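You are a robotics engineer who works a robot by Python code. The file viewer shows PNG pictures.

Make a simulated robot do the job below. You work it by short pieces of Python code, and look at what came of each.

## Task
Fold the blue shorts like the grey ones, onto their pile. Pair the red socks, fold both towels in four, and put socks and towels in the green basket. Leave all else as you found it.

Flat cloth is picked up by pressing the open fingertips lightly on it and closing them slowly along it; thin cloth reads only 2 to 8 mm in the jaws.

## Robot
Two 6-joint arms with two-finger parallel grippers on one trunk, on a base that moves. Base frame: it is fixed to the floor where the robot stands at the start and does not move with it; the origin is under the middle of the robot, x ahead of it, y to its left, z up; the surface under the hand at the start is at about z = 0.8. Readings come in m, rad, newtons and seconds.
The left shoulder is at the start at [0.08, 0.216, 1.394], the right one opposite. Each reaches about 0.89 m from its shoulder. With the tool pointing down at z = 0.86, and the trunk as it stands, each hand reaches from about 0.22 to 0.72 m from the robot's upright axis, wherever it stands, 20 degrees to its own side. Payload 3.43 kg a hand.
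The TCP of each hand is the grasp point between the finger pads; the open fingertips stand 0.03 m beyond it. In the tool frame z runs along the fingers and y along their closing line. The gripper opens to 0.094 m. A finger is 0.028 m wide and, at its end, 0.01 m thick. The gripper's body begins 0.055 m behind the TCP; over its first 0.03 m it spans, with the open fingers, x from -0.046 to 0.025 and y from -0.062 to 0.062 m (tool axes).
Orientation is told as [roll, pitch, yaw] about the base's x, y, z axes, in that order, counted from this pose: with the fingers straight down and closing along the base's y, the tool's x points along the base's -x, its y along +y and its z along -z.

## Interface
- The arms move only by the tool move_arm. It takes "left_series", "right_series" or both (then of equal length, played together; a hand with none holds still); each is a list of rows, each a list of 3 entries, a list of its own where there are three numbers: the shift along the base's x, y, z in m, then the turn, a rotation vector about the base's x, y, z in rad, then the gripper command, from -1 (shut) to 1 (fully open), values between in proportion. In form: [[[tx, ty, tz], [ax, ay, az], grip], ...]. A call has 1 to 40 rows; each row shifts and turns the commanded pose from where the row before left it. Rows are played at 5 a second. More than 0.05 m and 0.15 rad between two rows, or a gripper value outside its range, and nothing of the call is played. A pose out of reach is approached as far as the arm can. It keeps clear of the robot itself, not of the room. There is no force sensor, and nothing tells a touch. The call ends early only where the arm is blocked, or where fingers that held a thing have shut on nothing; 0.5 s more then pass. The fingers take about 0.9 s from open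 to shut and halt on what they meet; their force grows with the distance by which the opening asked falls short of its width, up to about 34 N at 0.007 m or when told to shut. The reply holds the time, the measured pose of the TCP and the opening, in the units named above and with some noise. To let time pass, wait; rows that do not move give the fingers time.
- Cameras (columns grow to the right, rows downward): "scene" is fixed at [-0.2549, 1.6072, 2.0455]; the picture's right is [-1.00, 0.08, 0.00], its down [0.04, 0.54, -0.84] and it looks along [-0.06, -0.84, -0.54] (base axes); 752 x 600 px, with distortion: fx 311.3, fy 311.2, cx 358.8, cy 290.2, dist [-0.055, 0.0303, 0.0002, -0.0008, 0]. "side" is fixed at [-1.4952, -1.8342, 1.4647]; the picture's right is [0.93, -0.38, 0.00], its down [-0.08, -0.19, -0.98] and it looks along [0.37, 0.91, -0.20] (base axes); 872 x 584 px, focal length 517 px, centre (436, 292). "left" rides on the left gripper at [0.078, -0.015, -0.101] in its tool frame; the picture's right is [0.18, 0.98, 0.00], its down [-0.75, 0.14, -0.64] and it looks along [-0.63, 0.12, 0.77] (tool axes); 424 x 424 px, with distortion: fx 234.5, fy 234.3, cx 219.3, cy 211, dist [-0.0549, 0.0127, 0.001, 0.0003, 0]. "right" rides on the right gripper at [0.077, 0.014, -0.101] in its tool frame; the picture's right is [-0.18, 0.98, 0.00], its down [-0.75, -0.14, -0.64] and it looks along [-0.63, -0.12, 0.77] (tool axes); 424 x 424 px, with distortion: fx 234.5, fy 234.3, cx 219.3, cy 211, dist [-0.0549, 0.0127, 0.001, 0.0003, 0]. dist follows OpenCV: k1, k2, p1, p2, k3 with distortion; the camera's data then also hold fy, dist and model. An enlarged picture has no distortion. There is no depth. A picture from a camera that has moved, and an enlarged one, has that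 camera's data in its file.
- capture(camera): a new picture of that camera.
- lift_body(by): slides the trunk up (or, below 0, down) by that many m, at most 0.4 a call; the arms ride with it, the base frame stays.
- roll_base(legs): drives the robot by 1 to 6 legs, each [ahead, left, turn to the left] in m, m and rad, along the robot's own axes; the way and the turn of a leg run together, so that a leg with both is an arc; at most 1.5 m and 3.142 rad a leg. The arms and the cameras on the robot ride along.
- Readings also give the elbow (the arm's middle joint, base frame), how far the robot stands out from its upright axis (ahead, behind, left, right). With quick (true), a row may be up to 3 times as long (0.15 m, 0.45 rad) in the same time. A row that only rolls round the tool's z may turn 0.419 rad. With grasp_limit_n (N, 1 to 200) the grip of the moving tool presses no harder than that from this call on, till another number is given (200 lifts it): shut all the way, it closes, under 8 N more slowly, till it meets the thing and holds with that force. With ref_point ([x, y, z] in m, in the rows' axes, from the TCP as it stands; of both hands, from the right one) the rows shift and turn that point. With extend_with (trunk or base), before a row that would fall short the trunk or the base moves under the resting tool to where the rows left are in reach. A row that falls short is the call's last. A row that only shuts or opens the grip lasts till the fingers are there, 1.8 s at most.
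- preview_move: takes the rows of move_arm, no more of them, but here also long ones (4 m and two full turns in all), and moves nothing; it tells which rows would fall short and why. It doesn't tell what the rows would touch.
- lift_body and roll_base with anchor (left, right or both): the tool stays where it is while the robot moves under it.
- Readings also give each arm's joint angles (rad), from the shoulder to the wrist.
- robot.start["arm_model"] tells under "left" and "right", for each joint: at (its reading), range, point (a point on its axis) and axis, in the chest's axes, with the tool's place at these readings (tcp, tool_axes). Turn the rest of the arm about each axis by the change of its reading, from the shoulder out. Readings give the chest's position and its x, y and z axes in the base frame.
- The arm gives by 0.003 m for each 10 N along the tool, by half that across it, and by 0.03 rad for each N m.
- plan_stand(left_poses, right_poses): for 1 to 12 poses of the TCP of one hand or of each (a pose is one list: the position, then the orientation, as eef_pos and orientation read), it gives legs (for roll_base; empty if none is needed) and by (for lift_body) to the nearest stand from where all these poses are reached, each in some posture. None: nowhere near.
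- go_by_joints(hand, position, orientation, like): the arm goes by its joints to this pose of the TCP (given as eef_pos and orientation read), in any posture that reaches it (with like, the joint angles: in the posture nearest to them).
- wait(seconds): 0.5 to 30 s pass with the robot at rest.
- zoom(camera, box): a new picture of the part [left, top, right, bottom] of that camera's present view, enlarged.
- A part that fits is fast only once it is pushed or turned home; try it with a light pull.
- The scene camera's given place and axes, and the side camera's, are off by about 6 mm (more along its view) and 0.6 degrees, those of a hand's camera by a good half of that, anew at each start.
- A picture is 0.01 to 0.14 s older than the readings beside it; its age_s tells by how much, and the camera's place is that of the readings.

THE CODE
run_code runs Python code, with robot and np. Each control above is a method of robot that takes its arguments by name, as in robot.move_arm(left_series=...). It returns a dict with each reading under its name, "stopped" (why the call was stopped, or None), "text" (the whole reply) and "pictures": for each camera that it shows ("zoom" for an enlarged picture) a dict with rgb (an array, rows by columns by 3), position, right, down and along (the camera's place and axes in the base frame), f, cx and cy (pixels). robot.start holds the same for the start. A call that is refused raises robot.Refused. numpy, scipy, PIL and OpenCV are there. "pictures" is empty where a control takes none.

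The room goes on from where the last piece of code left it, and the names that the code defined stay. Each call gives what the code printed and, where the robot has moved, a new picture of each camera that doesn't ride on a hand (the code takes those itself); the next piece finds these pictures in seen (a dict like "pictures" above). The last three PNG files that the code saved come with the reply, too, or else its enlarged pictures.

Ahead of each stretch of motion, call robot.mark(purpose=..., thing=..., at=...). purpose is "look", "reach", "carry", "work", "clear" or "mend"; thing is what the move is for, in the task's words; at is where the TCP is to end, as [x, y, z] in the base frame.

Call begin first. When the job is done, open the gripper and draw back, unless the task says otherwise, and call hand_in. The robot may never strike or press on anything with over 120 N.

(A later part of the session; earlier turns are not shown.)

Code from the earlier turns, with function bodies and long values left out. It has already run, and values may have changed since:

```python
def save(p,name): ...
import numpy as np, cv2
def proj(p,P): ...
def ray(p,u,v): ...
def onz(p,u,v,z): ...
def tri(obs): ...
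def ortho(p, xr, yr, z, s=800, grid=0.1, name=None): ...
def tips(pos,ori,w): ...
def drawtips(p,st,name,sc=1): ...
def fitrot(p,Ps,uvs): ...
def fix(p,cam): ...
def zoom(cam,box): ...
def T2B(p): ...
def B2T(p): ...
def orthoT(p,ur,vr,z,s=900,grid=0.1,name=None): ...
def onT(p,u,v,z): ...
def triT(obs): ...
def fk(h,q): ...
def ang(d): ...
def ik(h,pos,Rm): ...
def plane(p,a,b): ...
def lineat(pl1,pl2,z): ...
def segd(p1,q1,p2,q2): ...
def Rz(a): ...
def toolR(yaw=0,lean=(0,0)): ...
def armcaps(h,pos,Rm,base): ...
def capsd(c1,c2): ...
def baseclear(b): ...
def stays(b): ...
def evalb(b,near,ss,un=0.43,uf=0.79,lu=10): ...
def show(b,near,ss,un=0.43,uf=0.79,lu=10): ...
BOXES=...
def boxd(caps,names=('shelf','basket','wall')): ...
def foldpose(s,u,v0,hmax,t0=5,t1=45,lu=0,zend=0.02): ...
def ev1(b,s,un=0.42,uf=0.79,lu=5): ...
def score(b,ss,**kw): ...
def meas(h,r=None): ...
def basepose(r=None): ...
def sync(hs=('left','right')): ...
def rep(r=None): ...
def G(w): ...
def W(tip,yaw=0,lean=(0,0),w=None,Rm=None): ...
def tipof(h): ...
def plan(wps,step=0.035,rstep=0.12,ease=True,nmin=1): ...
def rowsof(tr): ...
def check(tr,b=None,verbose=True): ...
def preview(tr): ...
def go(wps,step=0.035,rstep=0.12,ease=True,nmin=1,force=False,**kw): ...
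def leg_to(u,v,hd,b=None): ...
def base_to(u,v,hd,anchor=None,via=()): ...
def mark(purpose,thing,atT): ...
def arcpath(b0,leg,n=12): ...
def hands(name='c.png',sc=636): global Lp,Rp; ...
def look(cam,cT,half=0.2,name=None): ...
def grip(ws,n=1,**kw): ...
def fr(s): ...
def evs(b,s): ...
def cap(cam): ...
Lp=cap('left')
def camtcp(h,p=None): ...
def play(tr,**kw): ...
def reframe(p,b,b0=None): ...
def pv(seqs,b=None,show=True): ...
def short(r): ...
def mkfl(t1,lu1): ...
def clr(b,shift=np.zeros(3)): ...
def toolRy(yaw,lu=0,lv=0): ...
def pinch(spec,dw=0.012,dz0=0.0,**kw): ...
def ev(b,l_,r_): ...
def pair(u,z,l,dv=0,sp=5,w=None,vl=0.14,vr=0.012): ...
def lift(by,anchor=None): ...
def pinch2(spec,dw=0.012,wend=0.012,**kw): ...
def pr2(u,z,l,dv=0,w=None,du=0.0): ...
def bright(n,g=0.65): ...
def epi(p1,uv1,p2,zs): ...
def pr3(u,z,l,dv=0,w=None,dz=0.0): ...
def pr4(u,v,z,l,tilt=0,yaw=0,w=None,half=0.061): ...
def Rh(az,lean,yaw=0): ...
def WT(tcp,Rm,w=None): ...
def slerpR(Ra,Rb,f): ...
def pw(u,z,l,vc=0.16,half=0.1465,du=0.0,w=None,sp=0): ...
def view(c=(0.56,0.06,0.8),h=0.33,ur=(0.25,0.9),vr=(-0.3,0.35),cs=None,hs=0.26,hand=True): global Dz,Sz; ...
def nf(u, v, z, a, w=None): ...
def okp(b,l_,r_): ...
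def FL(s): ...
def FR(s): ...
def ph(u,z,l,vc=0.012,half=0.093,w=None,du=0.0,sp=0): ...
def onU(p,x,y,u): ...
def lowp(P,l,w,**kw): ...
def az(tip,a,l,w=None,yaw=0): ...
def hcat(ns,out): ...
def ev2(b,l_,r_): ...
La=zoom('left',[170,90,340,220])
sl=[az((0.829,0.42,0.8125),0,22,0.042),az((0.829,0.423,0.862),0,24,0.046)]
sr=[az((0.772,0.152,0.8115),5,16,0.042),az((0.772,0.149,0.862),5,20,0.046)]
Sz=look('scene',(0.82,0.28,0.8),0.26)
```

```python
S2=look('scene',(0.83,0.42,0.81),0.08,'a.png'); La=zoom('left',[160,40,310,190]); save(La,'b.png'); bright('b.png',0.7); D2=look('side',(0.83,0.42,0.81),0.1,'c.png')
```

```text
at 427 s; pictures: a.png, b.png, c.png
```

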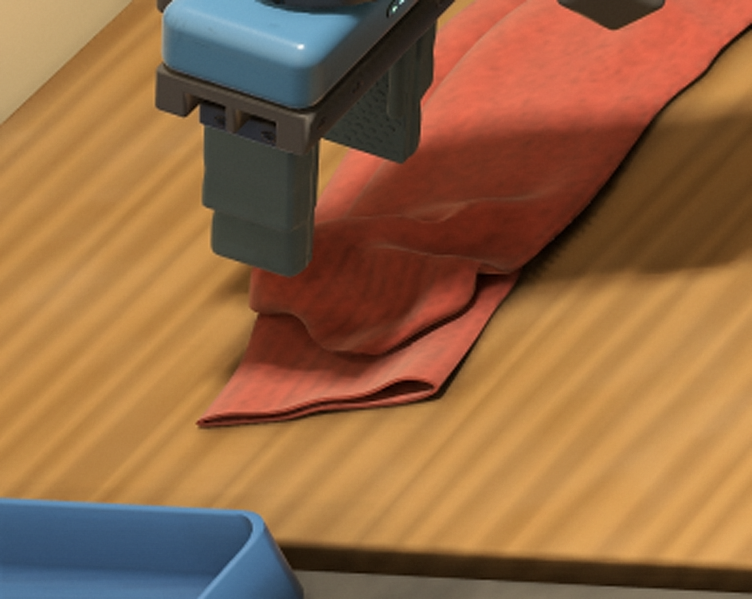

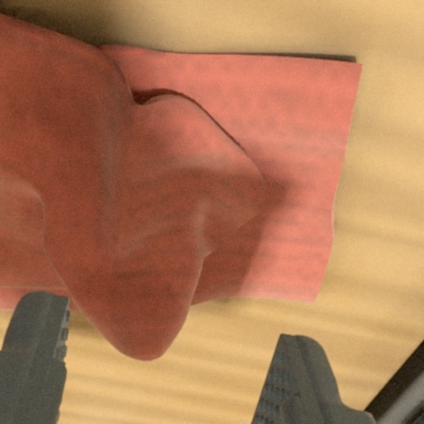

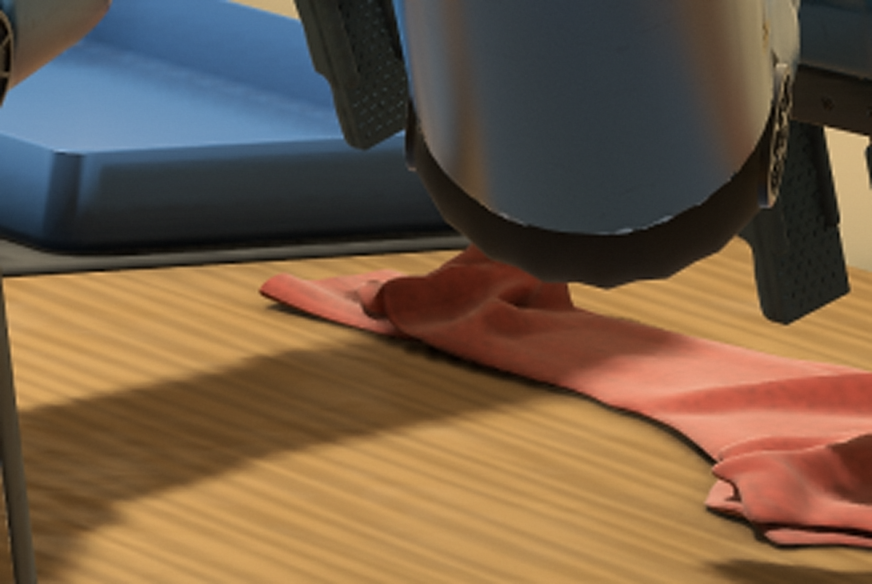

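```python
def Wd(tip,a,tilt,side=0,w=None):
    """closing line along azimuth a (deg); tilt: fingers point towards azimuth a; side: fingers point towards azimuth a-90"""
    return W(tip,Rm=Rz(np.radians(a-90))@toolR(0,(side,tilt)),w=w)
b=basepose(); b3=(b[0],b[1],b[2],1.335)
Rw=W((0.66,-0.13,0.95),0,(18,0),0.05)
F=[Wd((0.826,0.436,0.86),100,-4,12,0.07),Wd((0.826,0.436,0.804),100,-4,11),Wd((0.83,0.409,0.803),100,-4,11),Wd((0.833,0.375,0.87),94,3,14),Wd((0.825,0.29,0.905),78,14,16),Wd((0.797,0.205,0.875),60,25,10),Wd((0.779,0.177,0.828),54,30,3),Wd((0.777,0.174,0.833),54,17,3),Wd((0.758,0.148,0.826),54,2,3),Wd((0.72,0.096,0.822),54,-7,3),Wd((0.71,0.085,0.87),54,-4,8)]
for l_ in F: print(ev2(b3,l_,Rw),short(pv({'left':[l_],'right':[Rw]},b=b3,show=False)))
S2=look('scene',(0.76,-0.3,0.82),0.16,'a.png'); D2=look('side',(0.76,-0.3,0.82),0.16,'b.png'); S3=look('scene',(0.91,-0.48,0.82),0.16,'c.png'); bright('c.png',0.6)
```

```text
{'m': (0.36, -0.01), 'arms': 0.305, 'stay': (0.207, 0.076), 'box': (0.202, 0.091), 'low': (0.127, 0.044)} []
{'m': (0.15, -0.01), 'arms': 0.305, 'stay': (0.207, 0.076), 'box': (0.2, 0.091), 'low': (0.071, 0.044)} []
{'m': (0.2, -0.01), 'arms': 0.296, 'stay': (0.207, 0.076), 'box': (0.196, 0.091), 'low': (0.07, 0.044)} []
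{'m': (0.45, -0.01), 'arms': 0.272, 'stay': (0.207, 0.076), 'box': (0.2, 0.091), 'low': (0.137, 0.044)} []
{'m': (0.37, -0.01), 'arms': 0.226, 'stay': (0.207, 0.076), 'box': (0.214, 0.091), 'low': (0.161, 0.044)} []
{'m': (0.43, -0.01), 'arms': 0.144, 'stay': (0.189, 0.076), 'box': (0.172, 0.091), 'low': (0.118, 0.044)} []
{'m': (0.5, -0.01), 'arms': 0.1, 'stay': (0.167, 0.076), 'box': (0.155, 0.091), 'low': (0.064, 0.044)} []
{'m': (0.37, -0.01), 'arms': 0.133, 'stay': (0.191, 0.076), 'box': (0.168, 0.091), 'low': (0.087, 0.044)} []
{'m': (0.24, -0.01), 'arms': 0.153, 'stay': (0.202, 0.076), 'box': (0.187, 0.091), 'low': (0.095, 0.044)} []
{'m': (0.15, -0.01), 'arms': 0.134, 'stay': (0.191, 0.076), 'box': (0.17, 0.091), 'low': (0.087, 0.044)} []
{'m': (0.08, -0.01), 'arms': 0.097, 'stay': (0.176, 0.076), 'box': (0.15, 0.091), 'low': (0.136, 0.044)} []
at 427 s; pictures: scene, side, a.png, b.png, c.png
```

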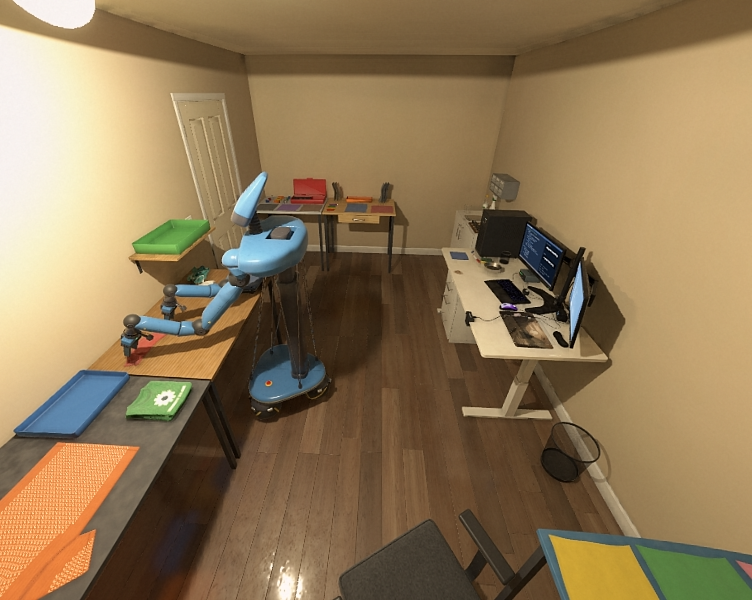

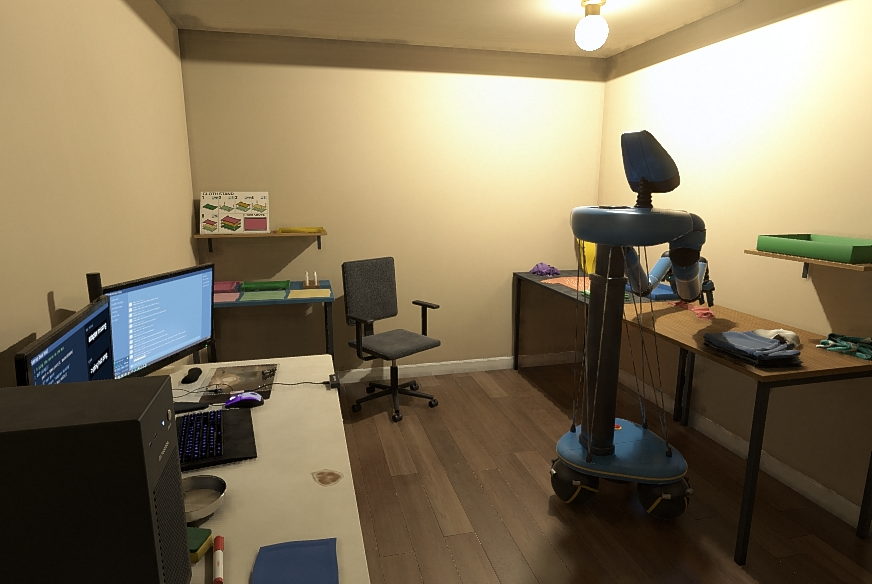

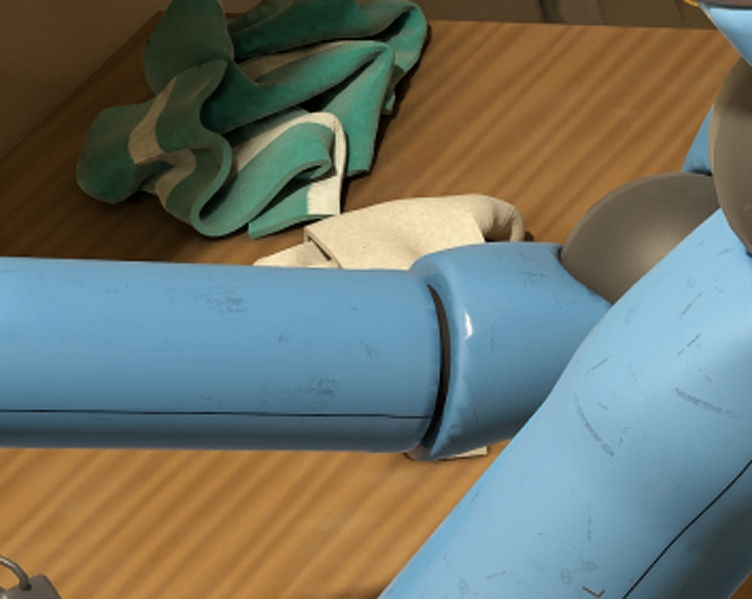

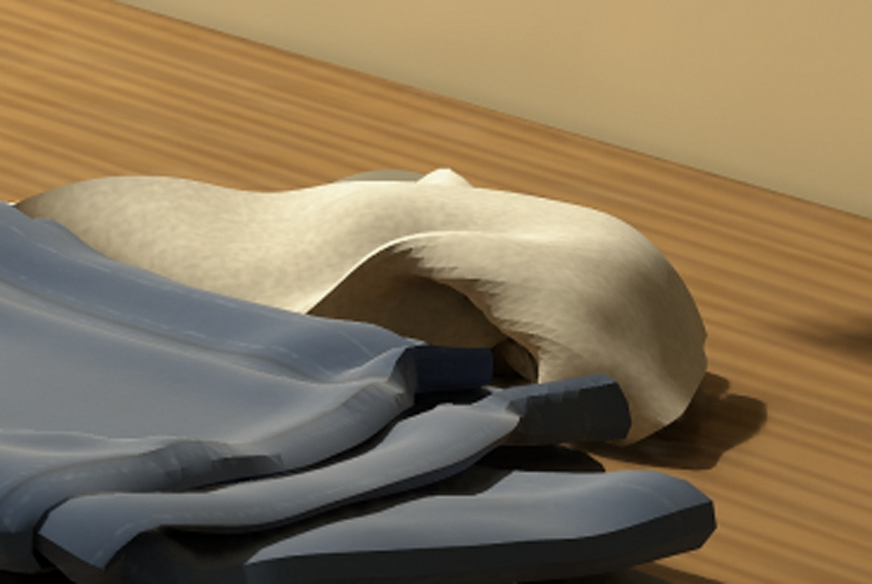

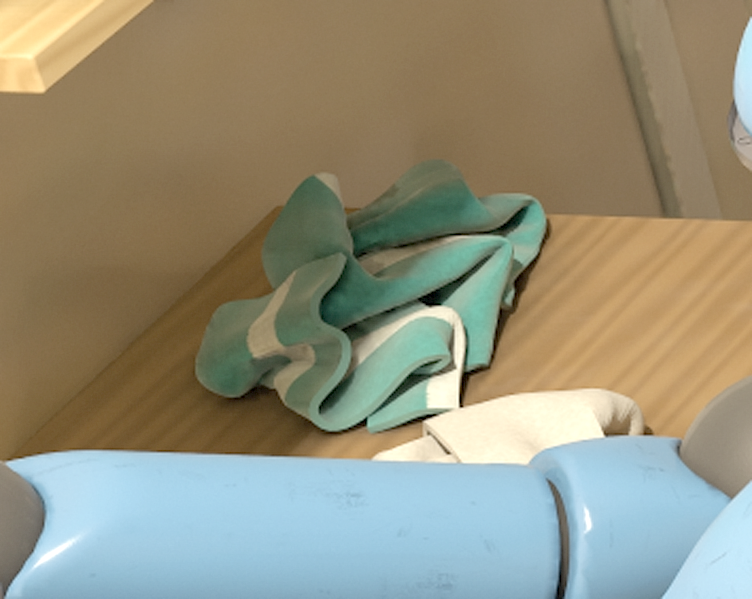

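```python
mark('reach','cuffs of the red socks',(0.82,0.436,0.833))
lift(0.135)
Rw=W((0.665,-0.14,0.925),0,(24,0),0.05)
sl=[Wd((0.828,0.43,0.93),95,-2,17,0.06),Wd((0.826,0.436,0.86),100,-4,12,0.07)]; sr=[W((0.705,0.0,0.96),2,(23,0),0.05),Rw]
print(short(pv({'left':sl,'right':sr},show=False)))
r=go({'left':sl,'right':sr},step=0.04)
r=go({'left':[Wd((0.826,0.4355,0.8052),100,-4,11,0.07)]},step=0.022)
hands(); S2=look('scene',(0.83,0.42,0.81),0.1,'a.png')
```

```text
t 429.4 stopped: None  base u 0.174 v -0.049 hd -0.2 chest 1.335
  left tcp [0.8172 0.4242 1.0241] err [0. 0. 0.] rot err 0.000 z [ 0.41  0.   -0.91] w 0.0460
  right tcp [0.7623 0.1495 1.025 ] err [0. 0. 0.] rot err 0.000 z [ 0.34  0.03 -0.94] w 0.0456
[]
rows 9 {'ml': (0.259, 0), 'mr': (0.125, 5), 'arms': (0.123, 0), 'stay': (0.055, 9), 'box': (0.075, 4), 'low': (0.118, 9)}
t 431.9 stopped: None  base u 0.174 v -0.048 hd -0.2 chest 1.335
  left tcp [0.8191 0.4366 0.8905] err [-0.0004 -0.0003  0.0012] rot err 0.005 z [ 0.22 -0.04 -0.98] w 0.0692
  right tcp [ 0.6528 -0.14    0.9532] err [-0.     -0.      0.0008] rot err 0.009 z [ 0.41  0.   -0.91] w 0.0496
rows 4 {'ml': (0.152, 4), 'mr': (0.182, 4), 'arms': (0.306, 0), 'stay': (0.055, 4), 'box': (0.114, 4), 'low': (0.072, 4)}
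t 433.2 stopped: None  base u 0.174 v -0.049 hd -0.2 chest 1.335
  left tcp [0.819  0.4361 0.8355] err [-0.001  -0.0004  0.0009] rot err 0.005 z [ 0.2  -0.04 -0.98] w 0.0692
  right tcp [ 0.6528 -0.14    0.9533] err [-0.     -0.      0.0009] rot err 0.008 z [ 0.41  0.   -0.91] w 0.0496
at 433 s; pictures: scene, side, c.png, a.png
```

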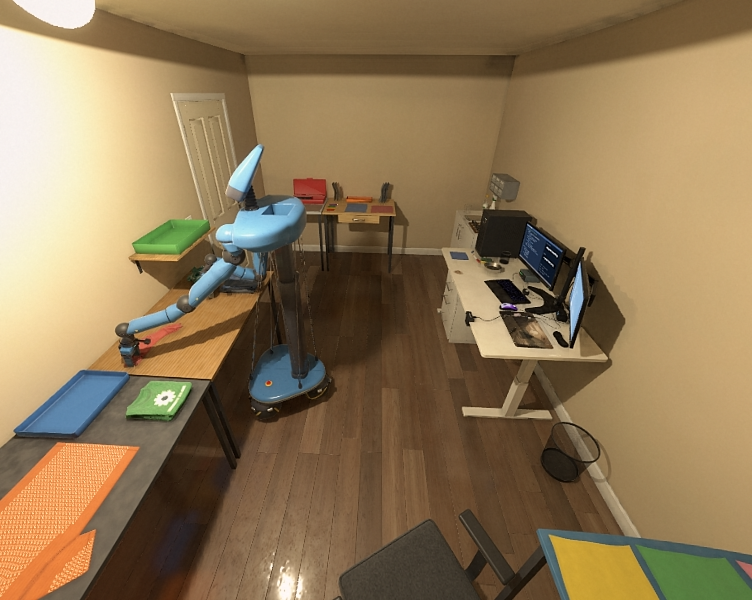

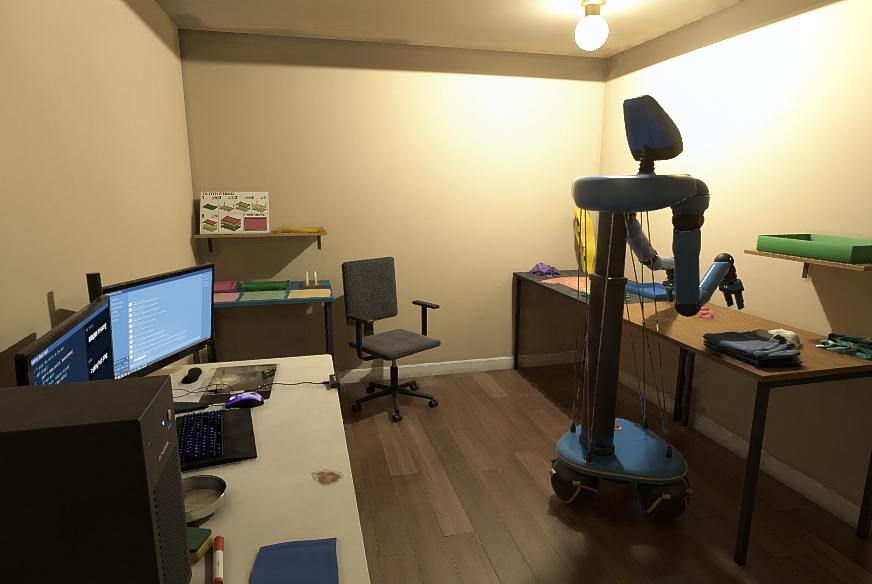

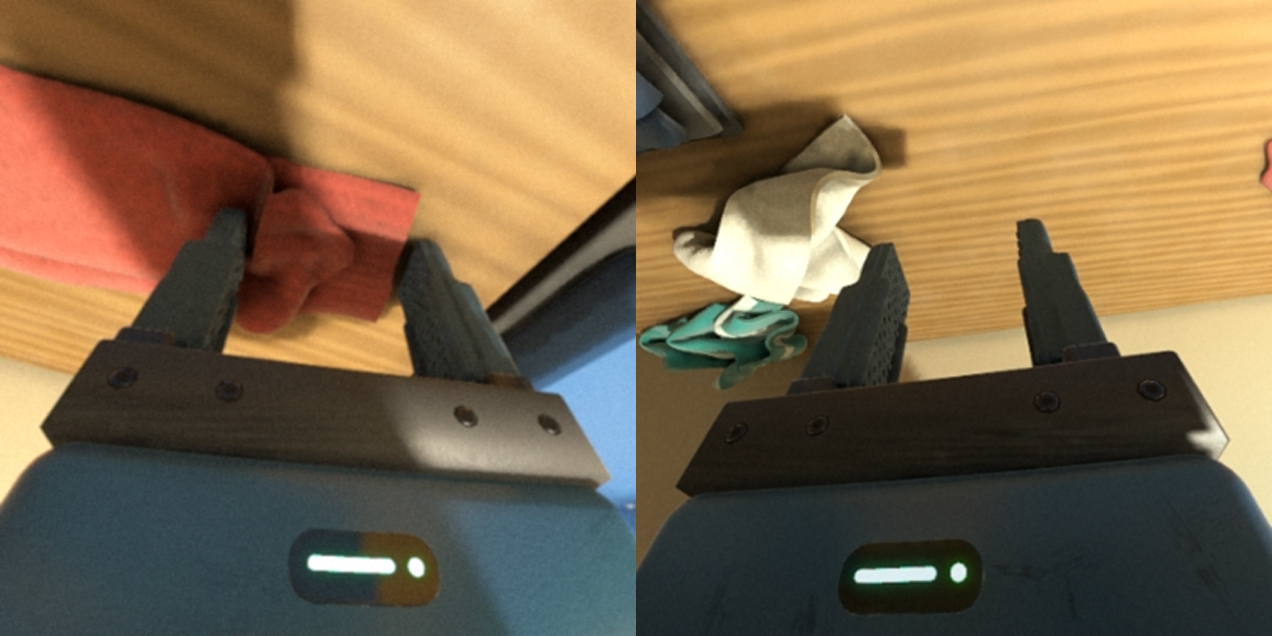

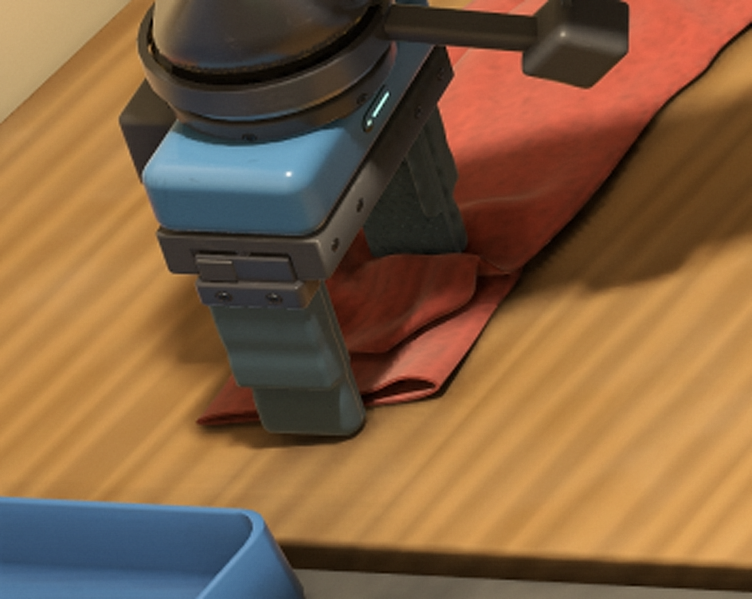

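```python
r=pinch2({'left':Wd((0.83,0.411,0.8022),100,-4,11)},dw=0.018)
mark('work','fold the red socks together',(0.77,0.165,0.855))
r=go({'left':[Wd((0.831,0.40,0.835),98,-1,12),Wd((0.833,0.372,0.872),94,4,14)]},step=0.025)
hands(); S2=look('scene',(0.83,0.35,0.83),0.16,'a.png'); D2=look('side',(0.83,0.35,0.83),0.16,'b.png')
```

```text
t 434.7 stopped: None  base u 0.174 v -0.048 hd -0.2 chest 1.335
  left tcp [0.8236 0.4122 0.8348] err [-0.0004  0.0002  0.0032] rot err 0.004 z [ 0.2  -0.04 -0.98] w 0.0068
  right tcp [ 0.6522 -0.1402  0.9533] err [-0.0006 -0.0002  0.0009] rot err 0.009 z [ 0.41  0.   -0.91] w 0.0496
rows 5 {'ml': (0.194, 0), 'mr': (0.182, 5), 'arms': (0.277, 5), 'stay': (0.055, 5), 'box': (0.114, 5), 'low': (0.069, 0)}
t 436.4 stopped: None  base u 0.174 v -0.049 hd -0.2 chest 1.335
  left tcp [0.8252 0.3687 0.902 ] err [-0.0008 -0.0007  0.001 ] rot err 0.007 z [ 0.23  0.08 -0.97] w 0.0068
  right tcp [ 0.6526 -0.1404  0.9533] err [-0.0002 -0.0004  0.0009] rot err 0.008 z [ 0.41  0.   -0.91] w 0.0496
at 440 s; pictures: scene, side, c.png, a.png, b.png
```

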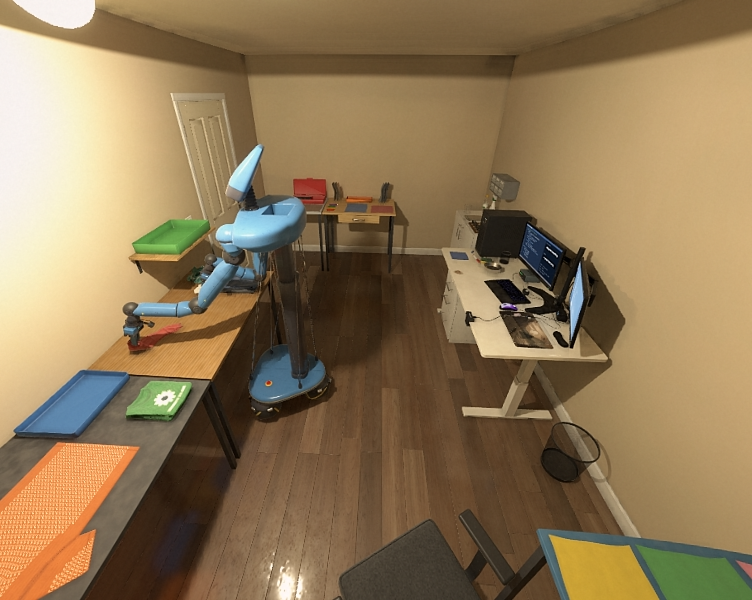

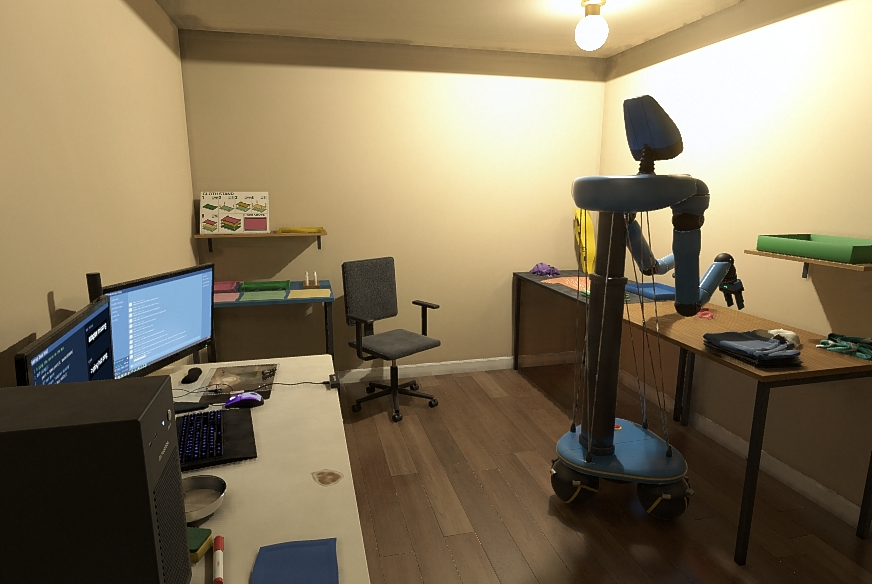

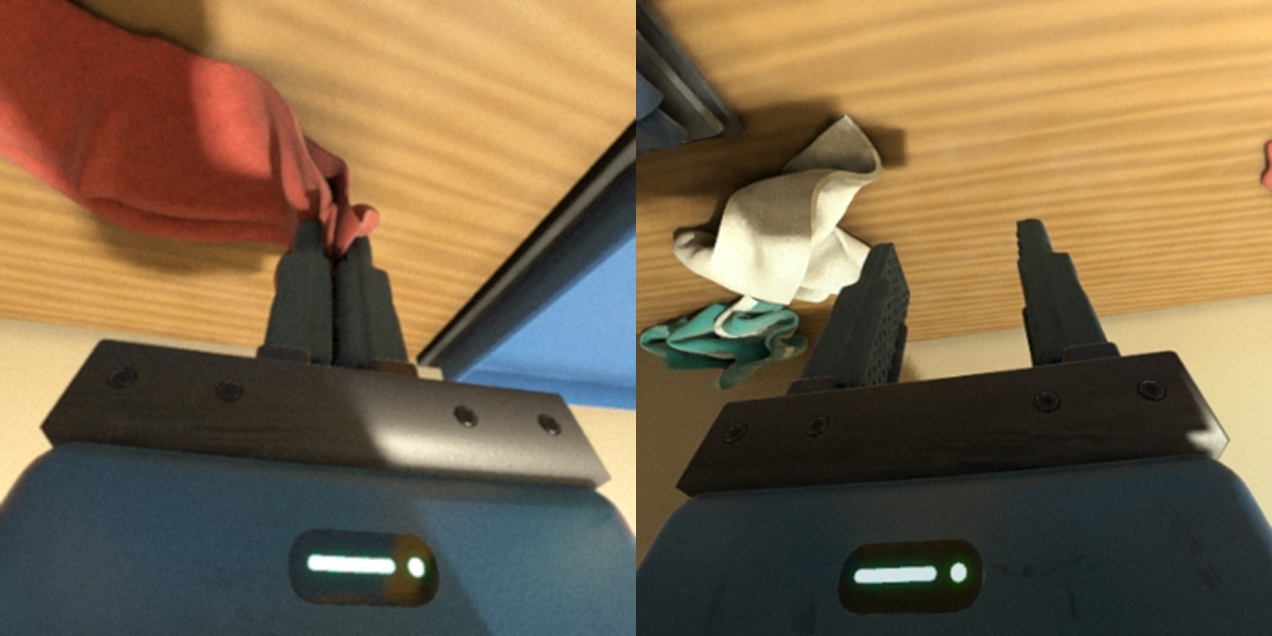

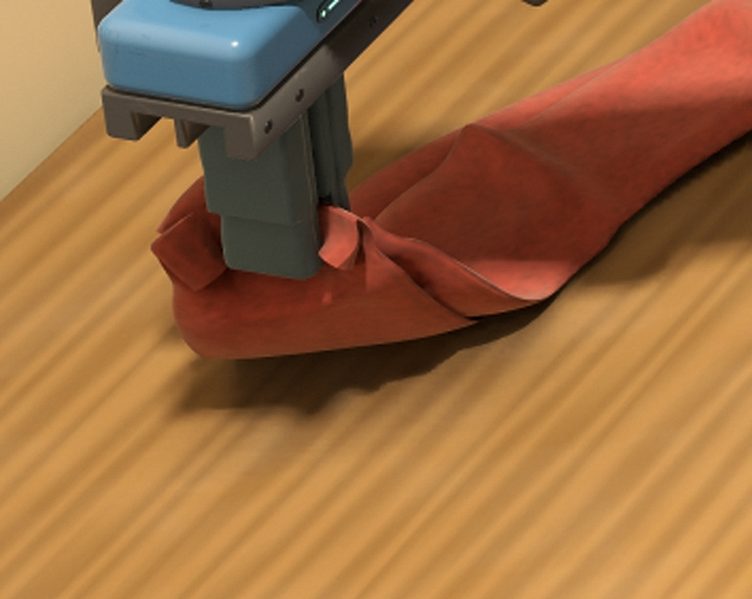

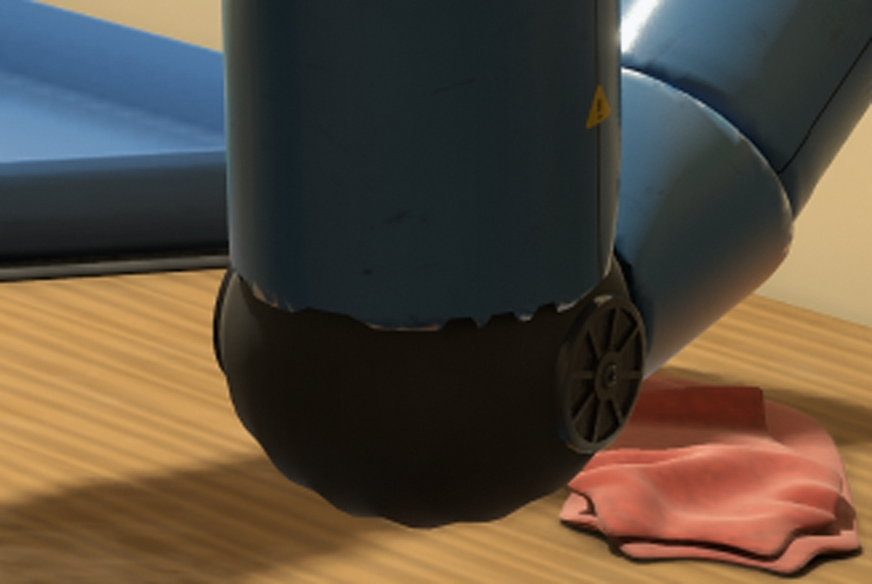

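```python
sl=[Wd((0.825,0.29,0.905),78,14,16),Wd((0.795,0.202,0.878),60,25,10),Wd((0.772,0.168,0.832),54,30,3)]
print(short(pv({'left':sl},show=False)))
r=go({'left':sl},step=0.026)
S2=look('scene',(0.8,0.2,0.82),0.18); orthoT(S2,(0.65,1.0),(0.0,0.4),0.812,1800,0.05,'a.png'); hands()
```

```text
[]
rows 11 {'ml': (0.37, 5), 'mr': (0.182, 11), 'arms': (0.099, 11), 'stay': (0.055, 11), 'box': (0.114, 11), 'low': (0.068, 11)}
t 444.7 stopped: None  base u 0.174 v -0.049 hd -0.2 chest 1.335
  left tcp [0.7613 0.156  0.8582] err [-0.0006 -0.0007  0.0003] rot err 0.004 z [ 0.34  0.37 -0.87] w 0.0068
  right tcp [ 0.6526 -0.1403  0.9533] err [-0.0002 -0.0003  0.0009] rot err 0.008 z [ 0.41  0.   -0.91] w 0.0496
at 445 s; pictures: scene, side, a.png, c.png
```

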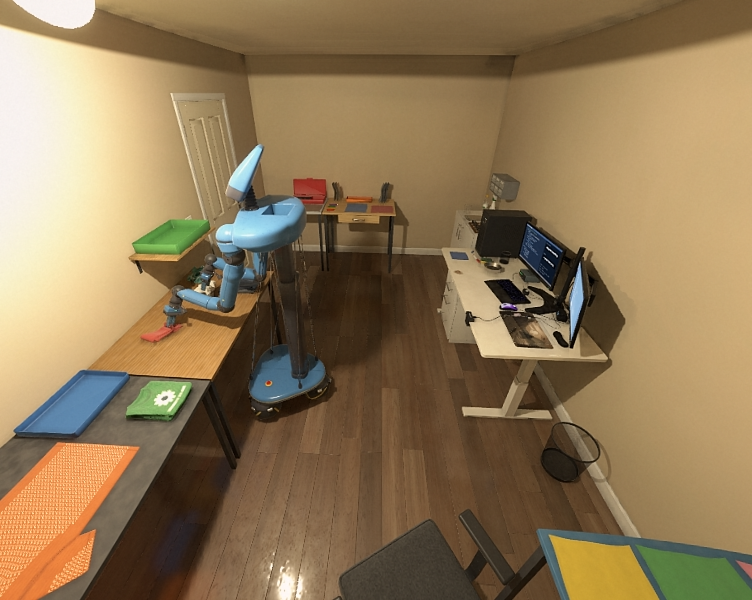

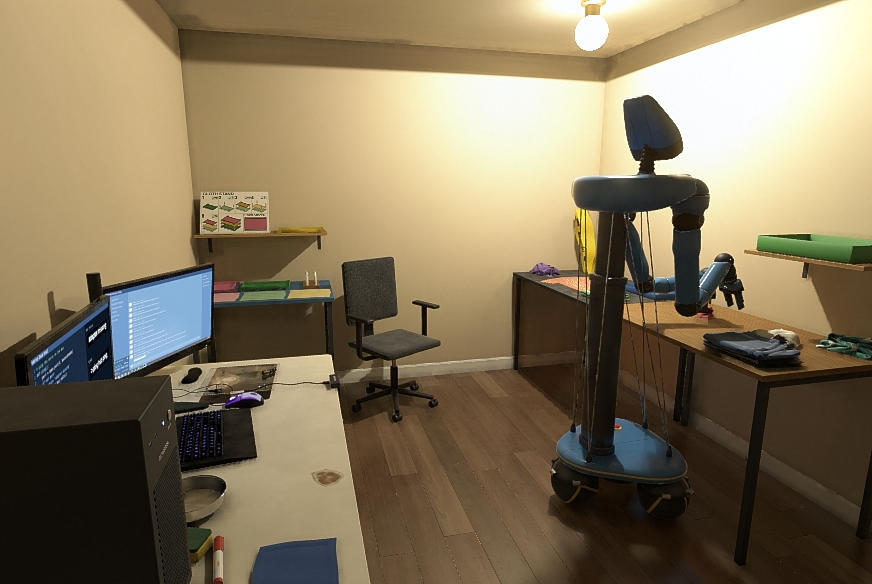

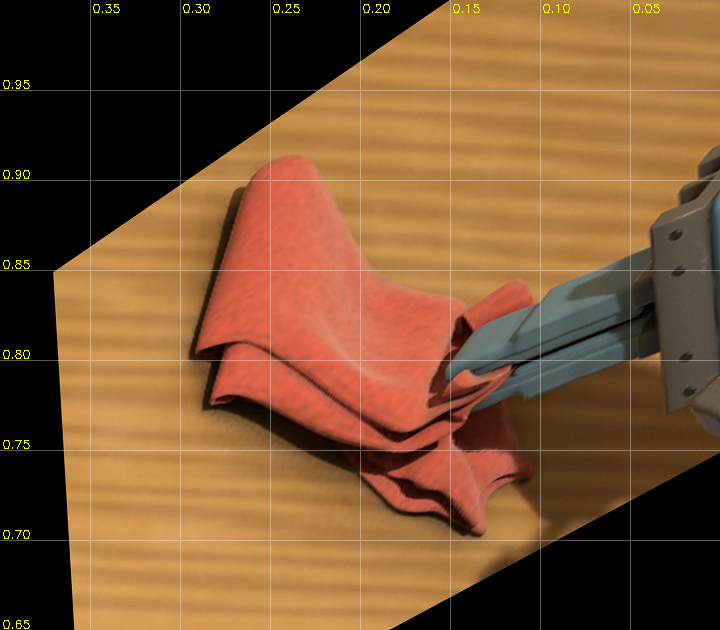

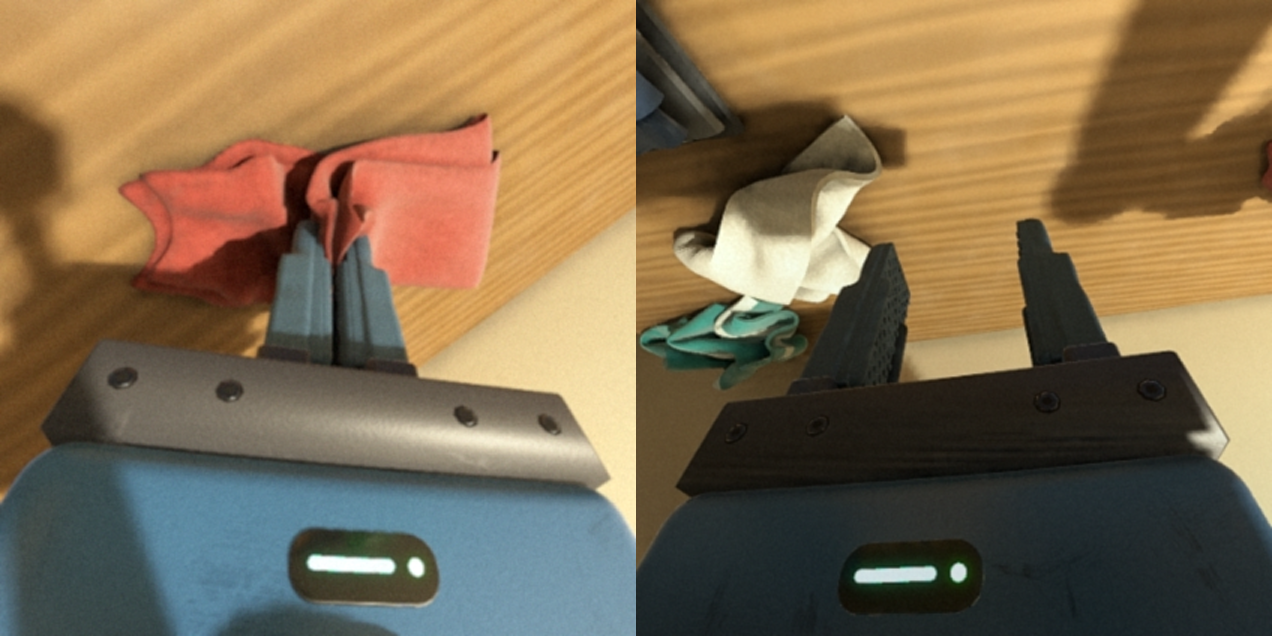

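```python
rep()
```

```text
t 444.7 stopped: None  base u 0.174 v -0.049 hd -0.2 chest 1.335
  left tcp [0.7613 0.156  0.8582] err [-0.0006 -0.0007  0.0003] rot err 0.004 z [ 0.34  0.37 -0.87] w 0.0068
  right tcp [ 0.6526 -0.1403  0.9533] err [-0.0002 -0.0003  0.0009] rot err 0.008 z [ 0.41  0.   -0.91] w 0.0496
at 445 s; pictures: none, as the robot has not moved
```

```python
view(c=(0.75,-0.1,0.8),h=0.5,ur=(0.3,1.08),vr=(-0.65,0.55),cs=(0.75,-0.3,0.85),hs=0.4)
print(BOXES)
```

```text
{'shelf': ((0.742, 1.06), (-0.604, -0.069), (1.155, 1.18)), 'basket': ((0.752, 1.05), (-0.55, -0.12), (1.176, 1.248)), 'wall': ((1.06, 1.5), (-2, 2), (0, 3)), 'table': ((0.345, 1.06), (-0.61, 2.0), (0.73, 0.8)), 'pile': ((0.35, 0.66), (-0.59, -0.235), (0.8, 0.88)), 'wt': ((0.66, 0.87), (-0.43, -0.19), (0.8, 0.855))}
at 445 s; pictures: a.png, b.png, c.png
```

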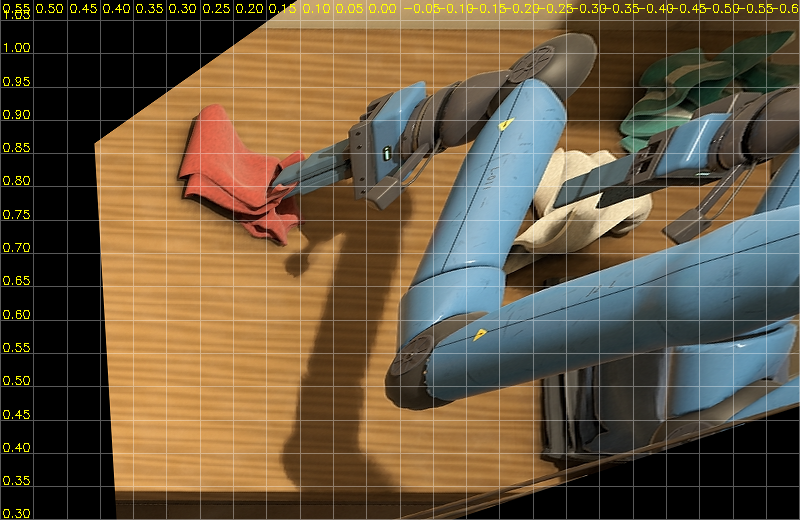

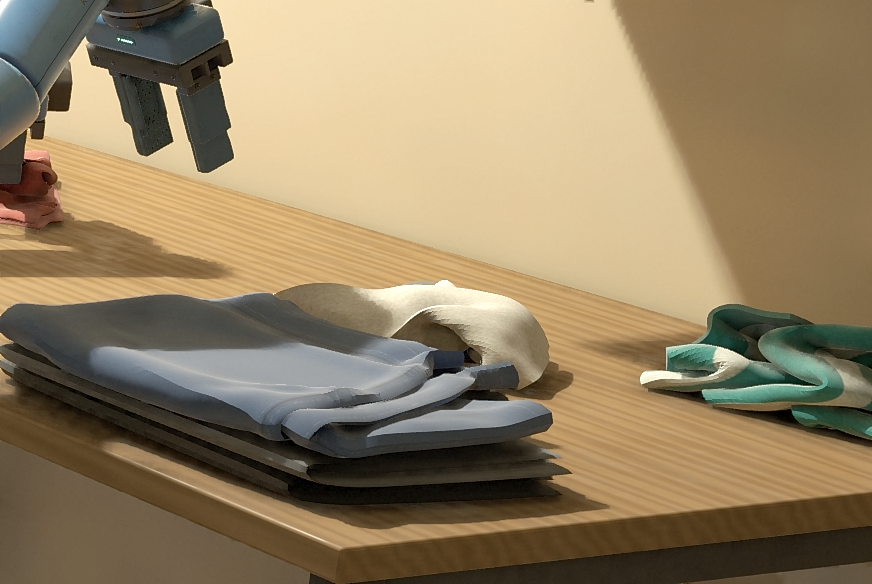

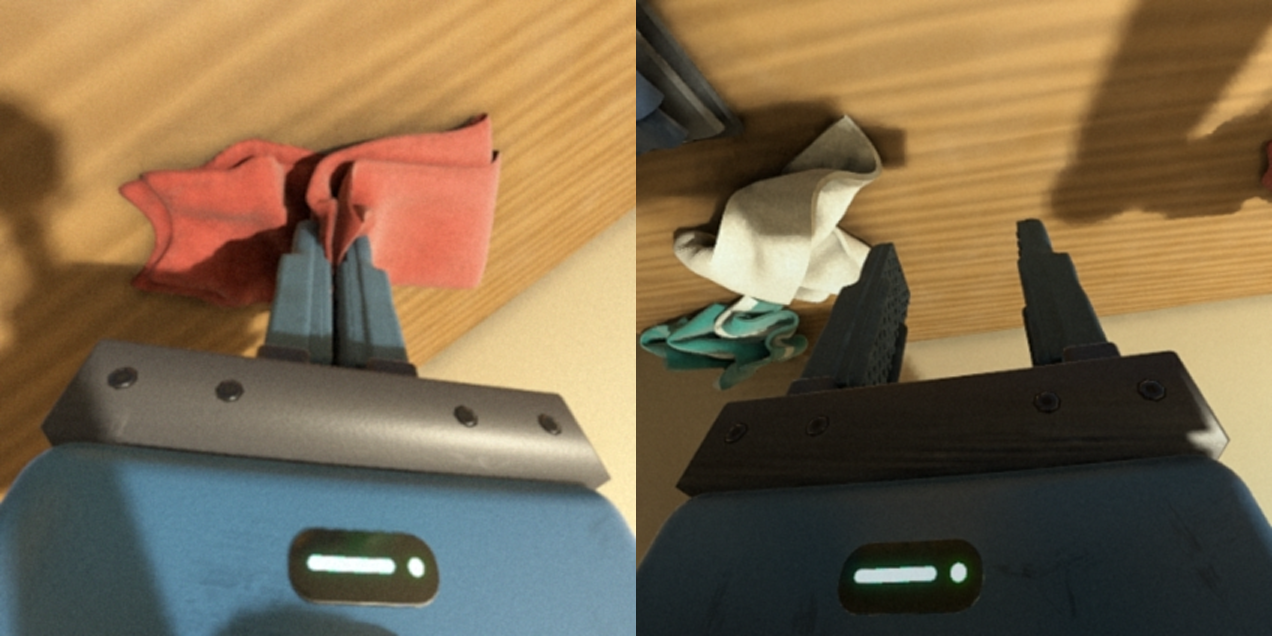

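```python
mark('clear','red socks',(0.71,0.085,0.90))
r=go({'left':[Wd((0.770,0.165,0.833),54,17,3,0.045),Wd((0.755,0.144,0.826),54,2,3),Wd((0.72,0.096,0.822),54,-7,3),Wd((0.71,0.085,0.87),54,-4,8)]},step=0.02)
view(c=(0.8,0.18,0.8),h=0.22,ur=(0.6,1.0),vr=(-0.05,0.4),cs=(0.78,0.18,0.82),hs=0.2)
```

```text
rows 11 {'ml': (0.081, 11), 'mr': (0.182, 11), 'arms': (0.098, 11), 'stay': (0.055, 11), 'box': (0.114, 11), 'low': (0.068, 0)}
t 447.9 stopped: None  base u 0.174 v -0.049 hd -0.2 chest 1.335
  left tcp [0.7077 0.089  0.8999] err [-0.0001 -0.0001  0.0003] rot err 0.004 z [ 0.07 -0.14 -0.99] w 0.0448
  right tcp [ 0.6528 -0.1403  0.9531] err [ 0.     -0.0003  0.0007] rot err 0.008 z [ 0.41  0.   -0.91] w 0.0496
at 448 s; pictures: scene, side, a.png, b.png, c.png
```

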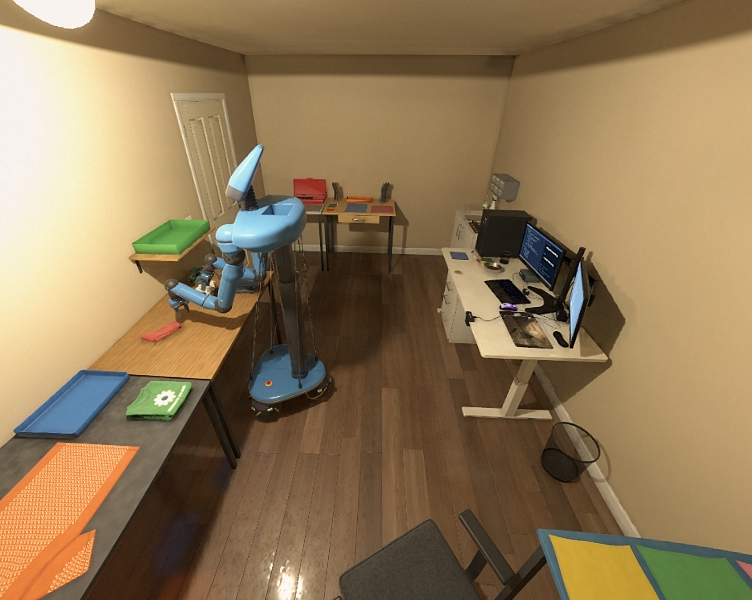

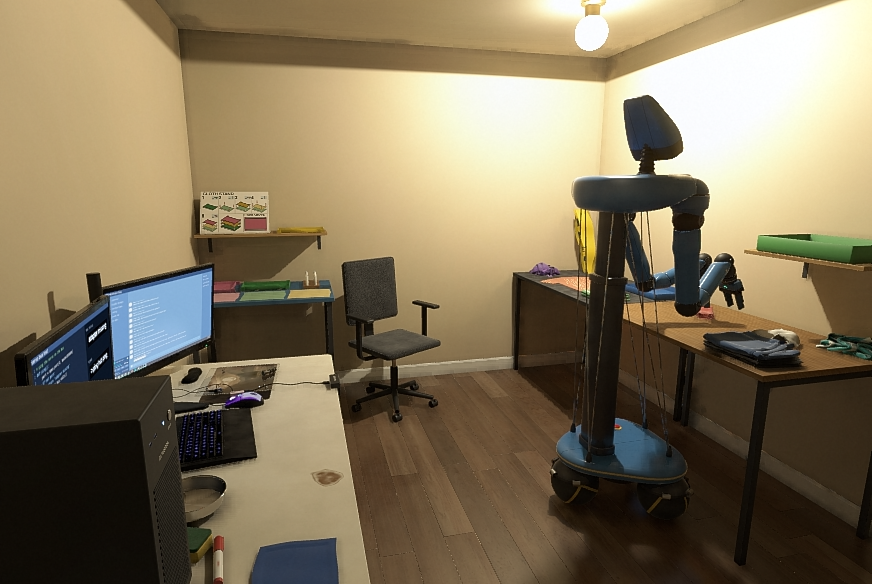

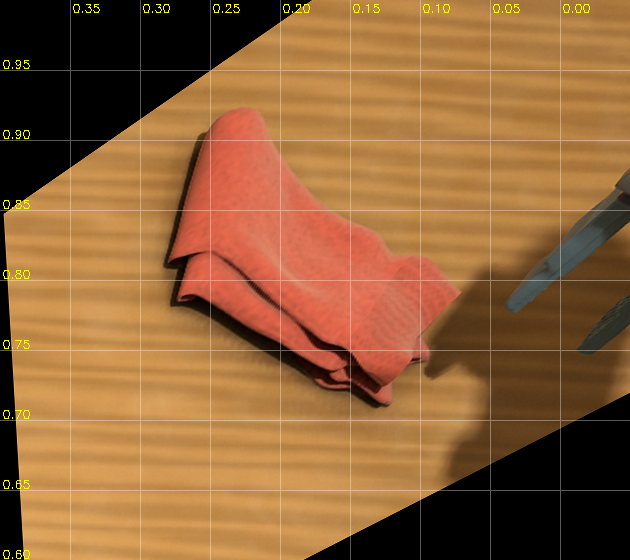

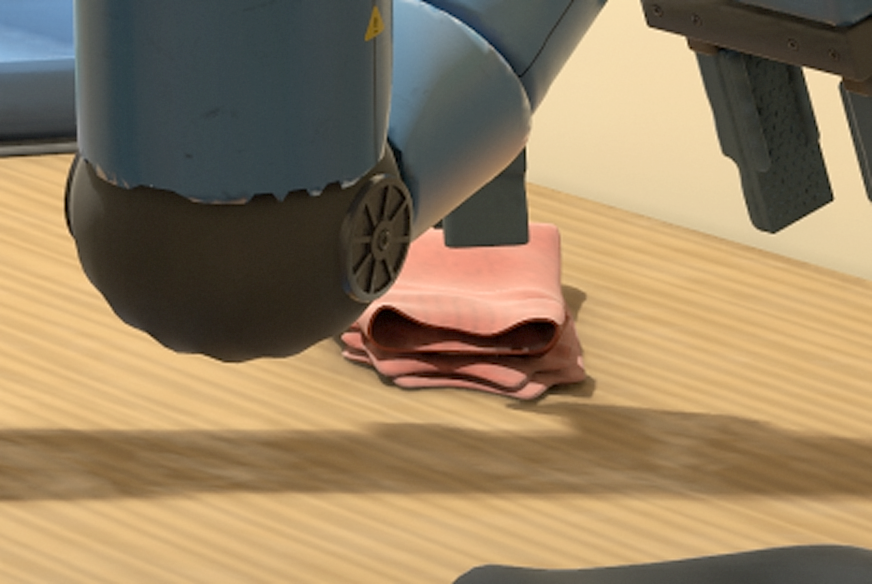

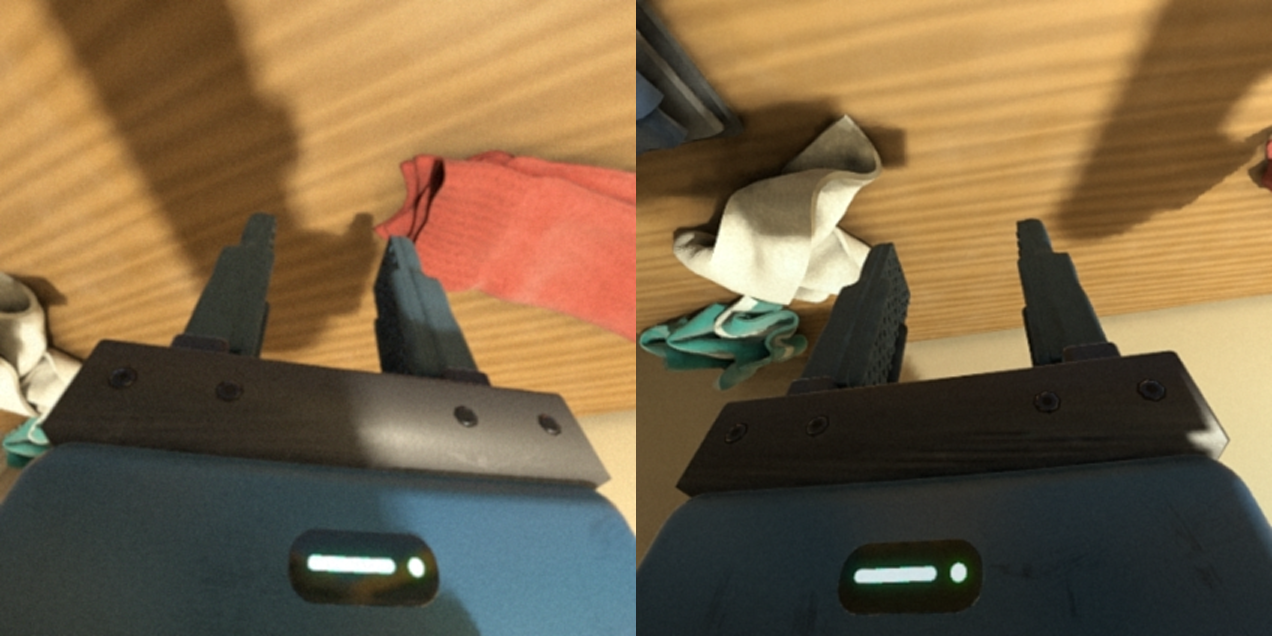

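```python
Rz1=zoom('right',[0,40,210,250]); save(Rz1,'a.png'); bright('a.png',0.8)
Sw=look('scene',(0.76,-0.3,0.82),0.2,'b.png'); bright('b.png',0.8)
Dw=look('side',(0.76,-0.3,0.82),0.2,'c.png'); bright('c.png',0.8)
print(Rz1['rgb'].shape,Sw['rgb'].shape,Dw['rgb'].shape)
```

```text
(424, 424, 3) (599, 752, 3) (584, 872, 3)
at 448 s; pictures: a.png, b.png, c.png
```

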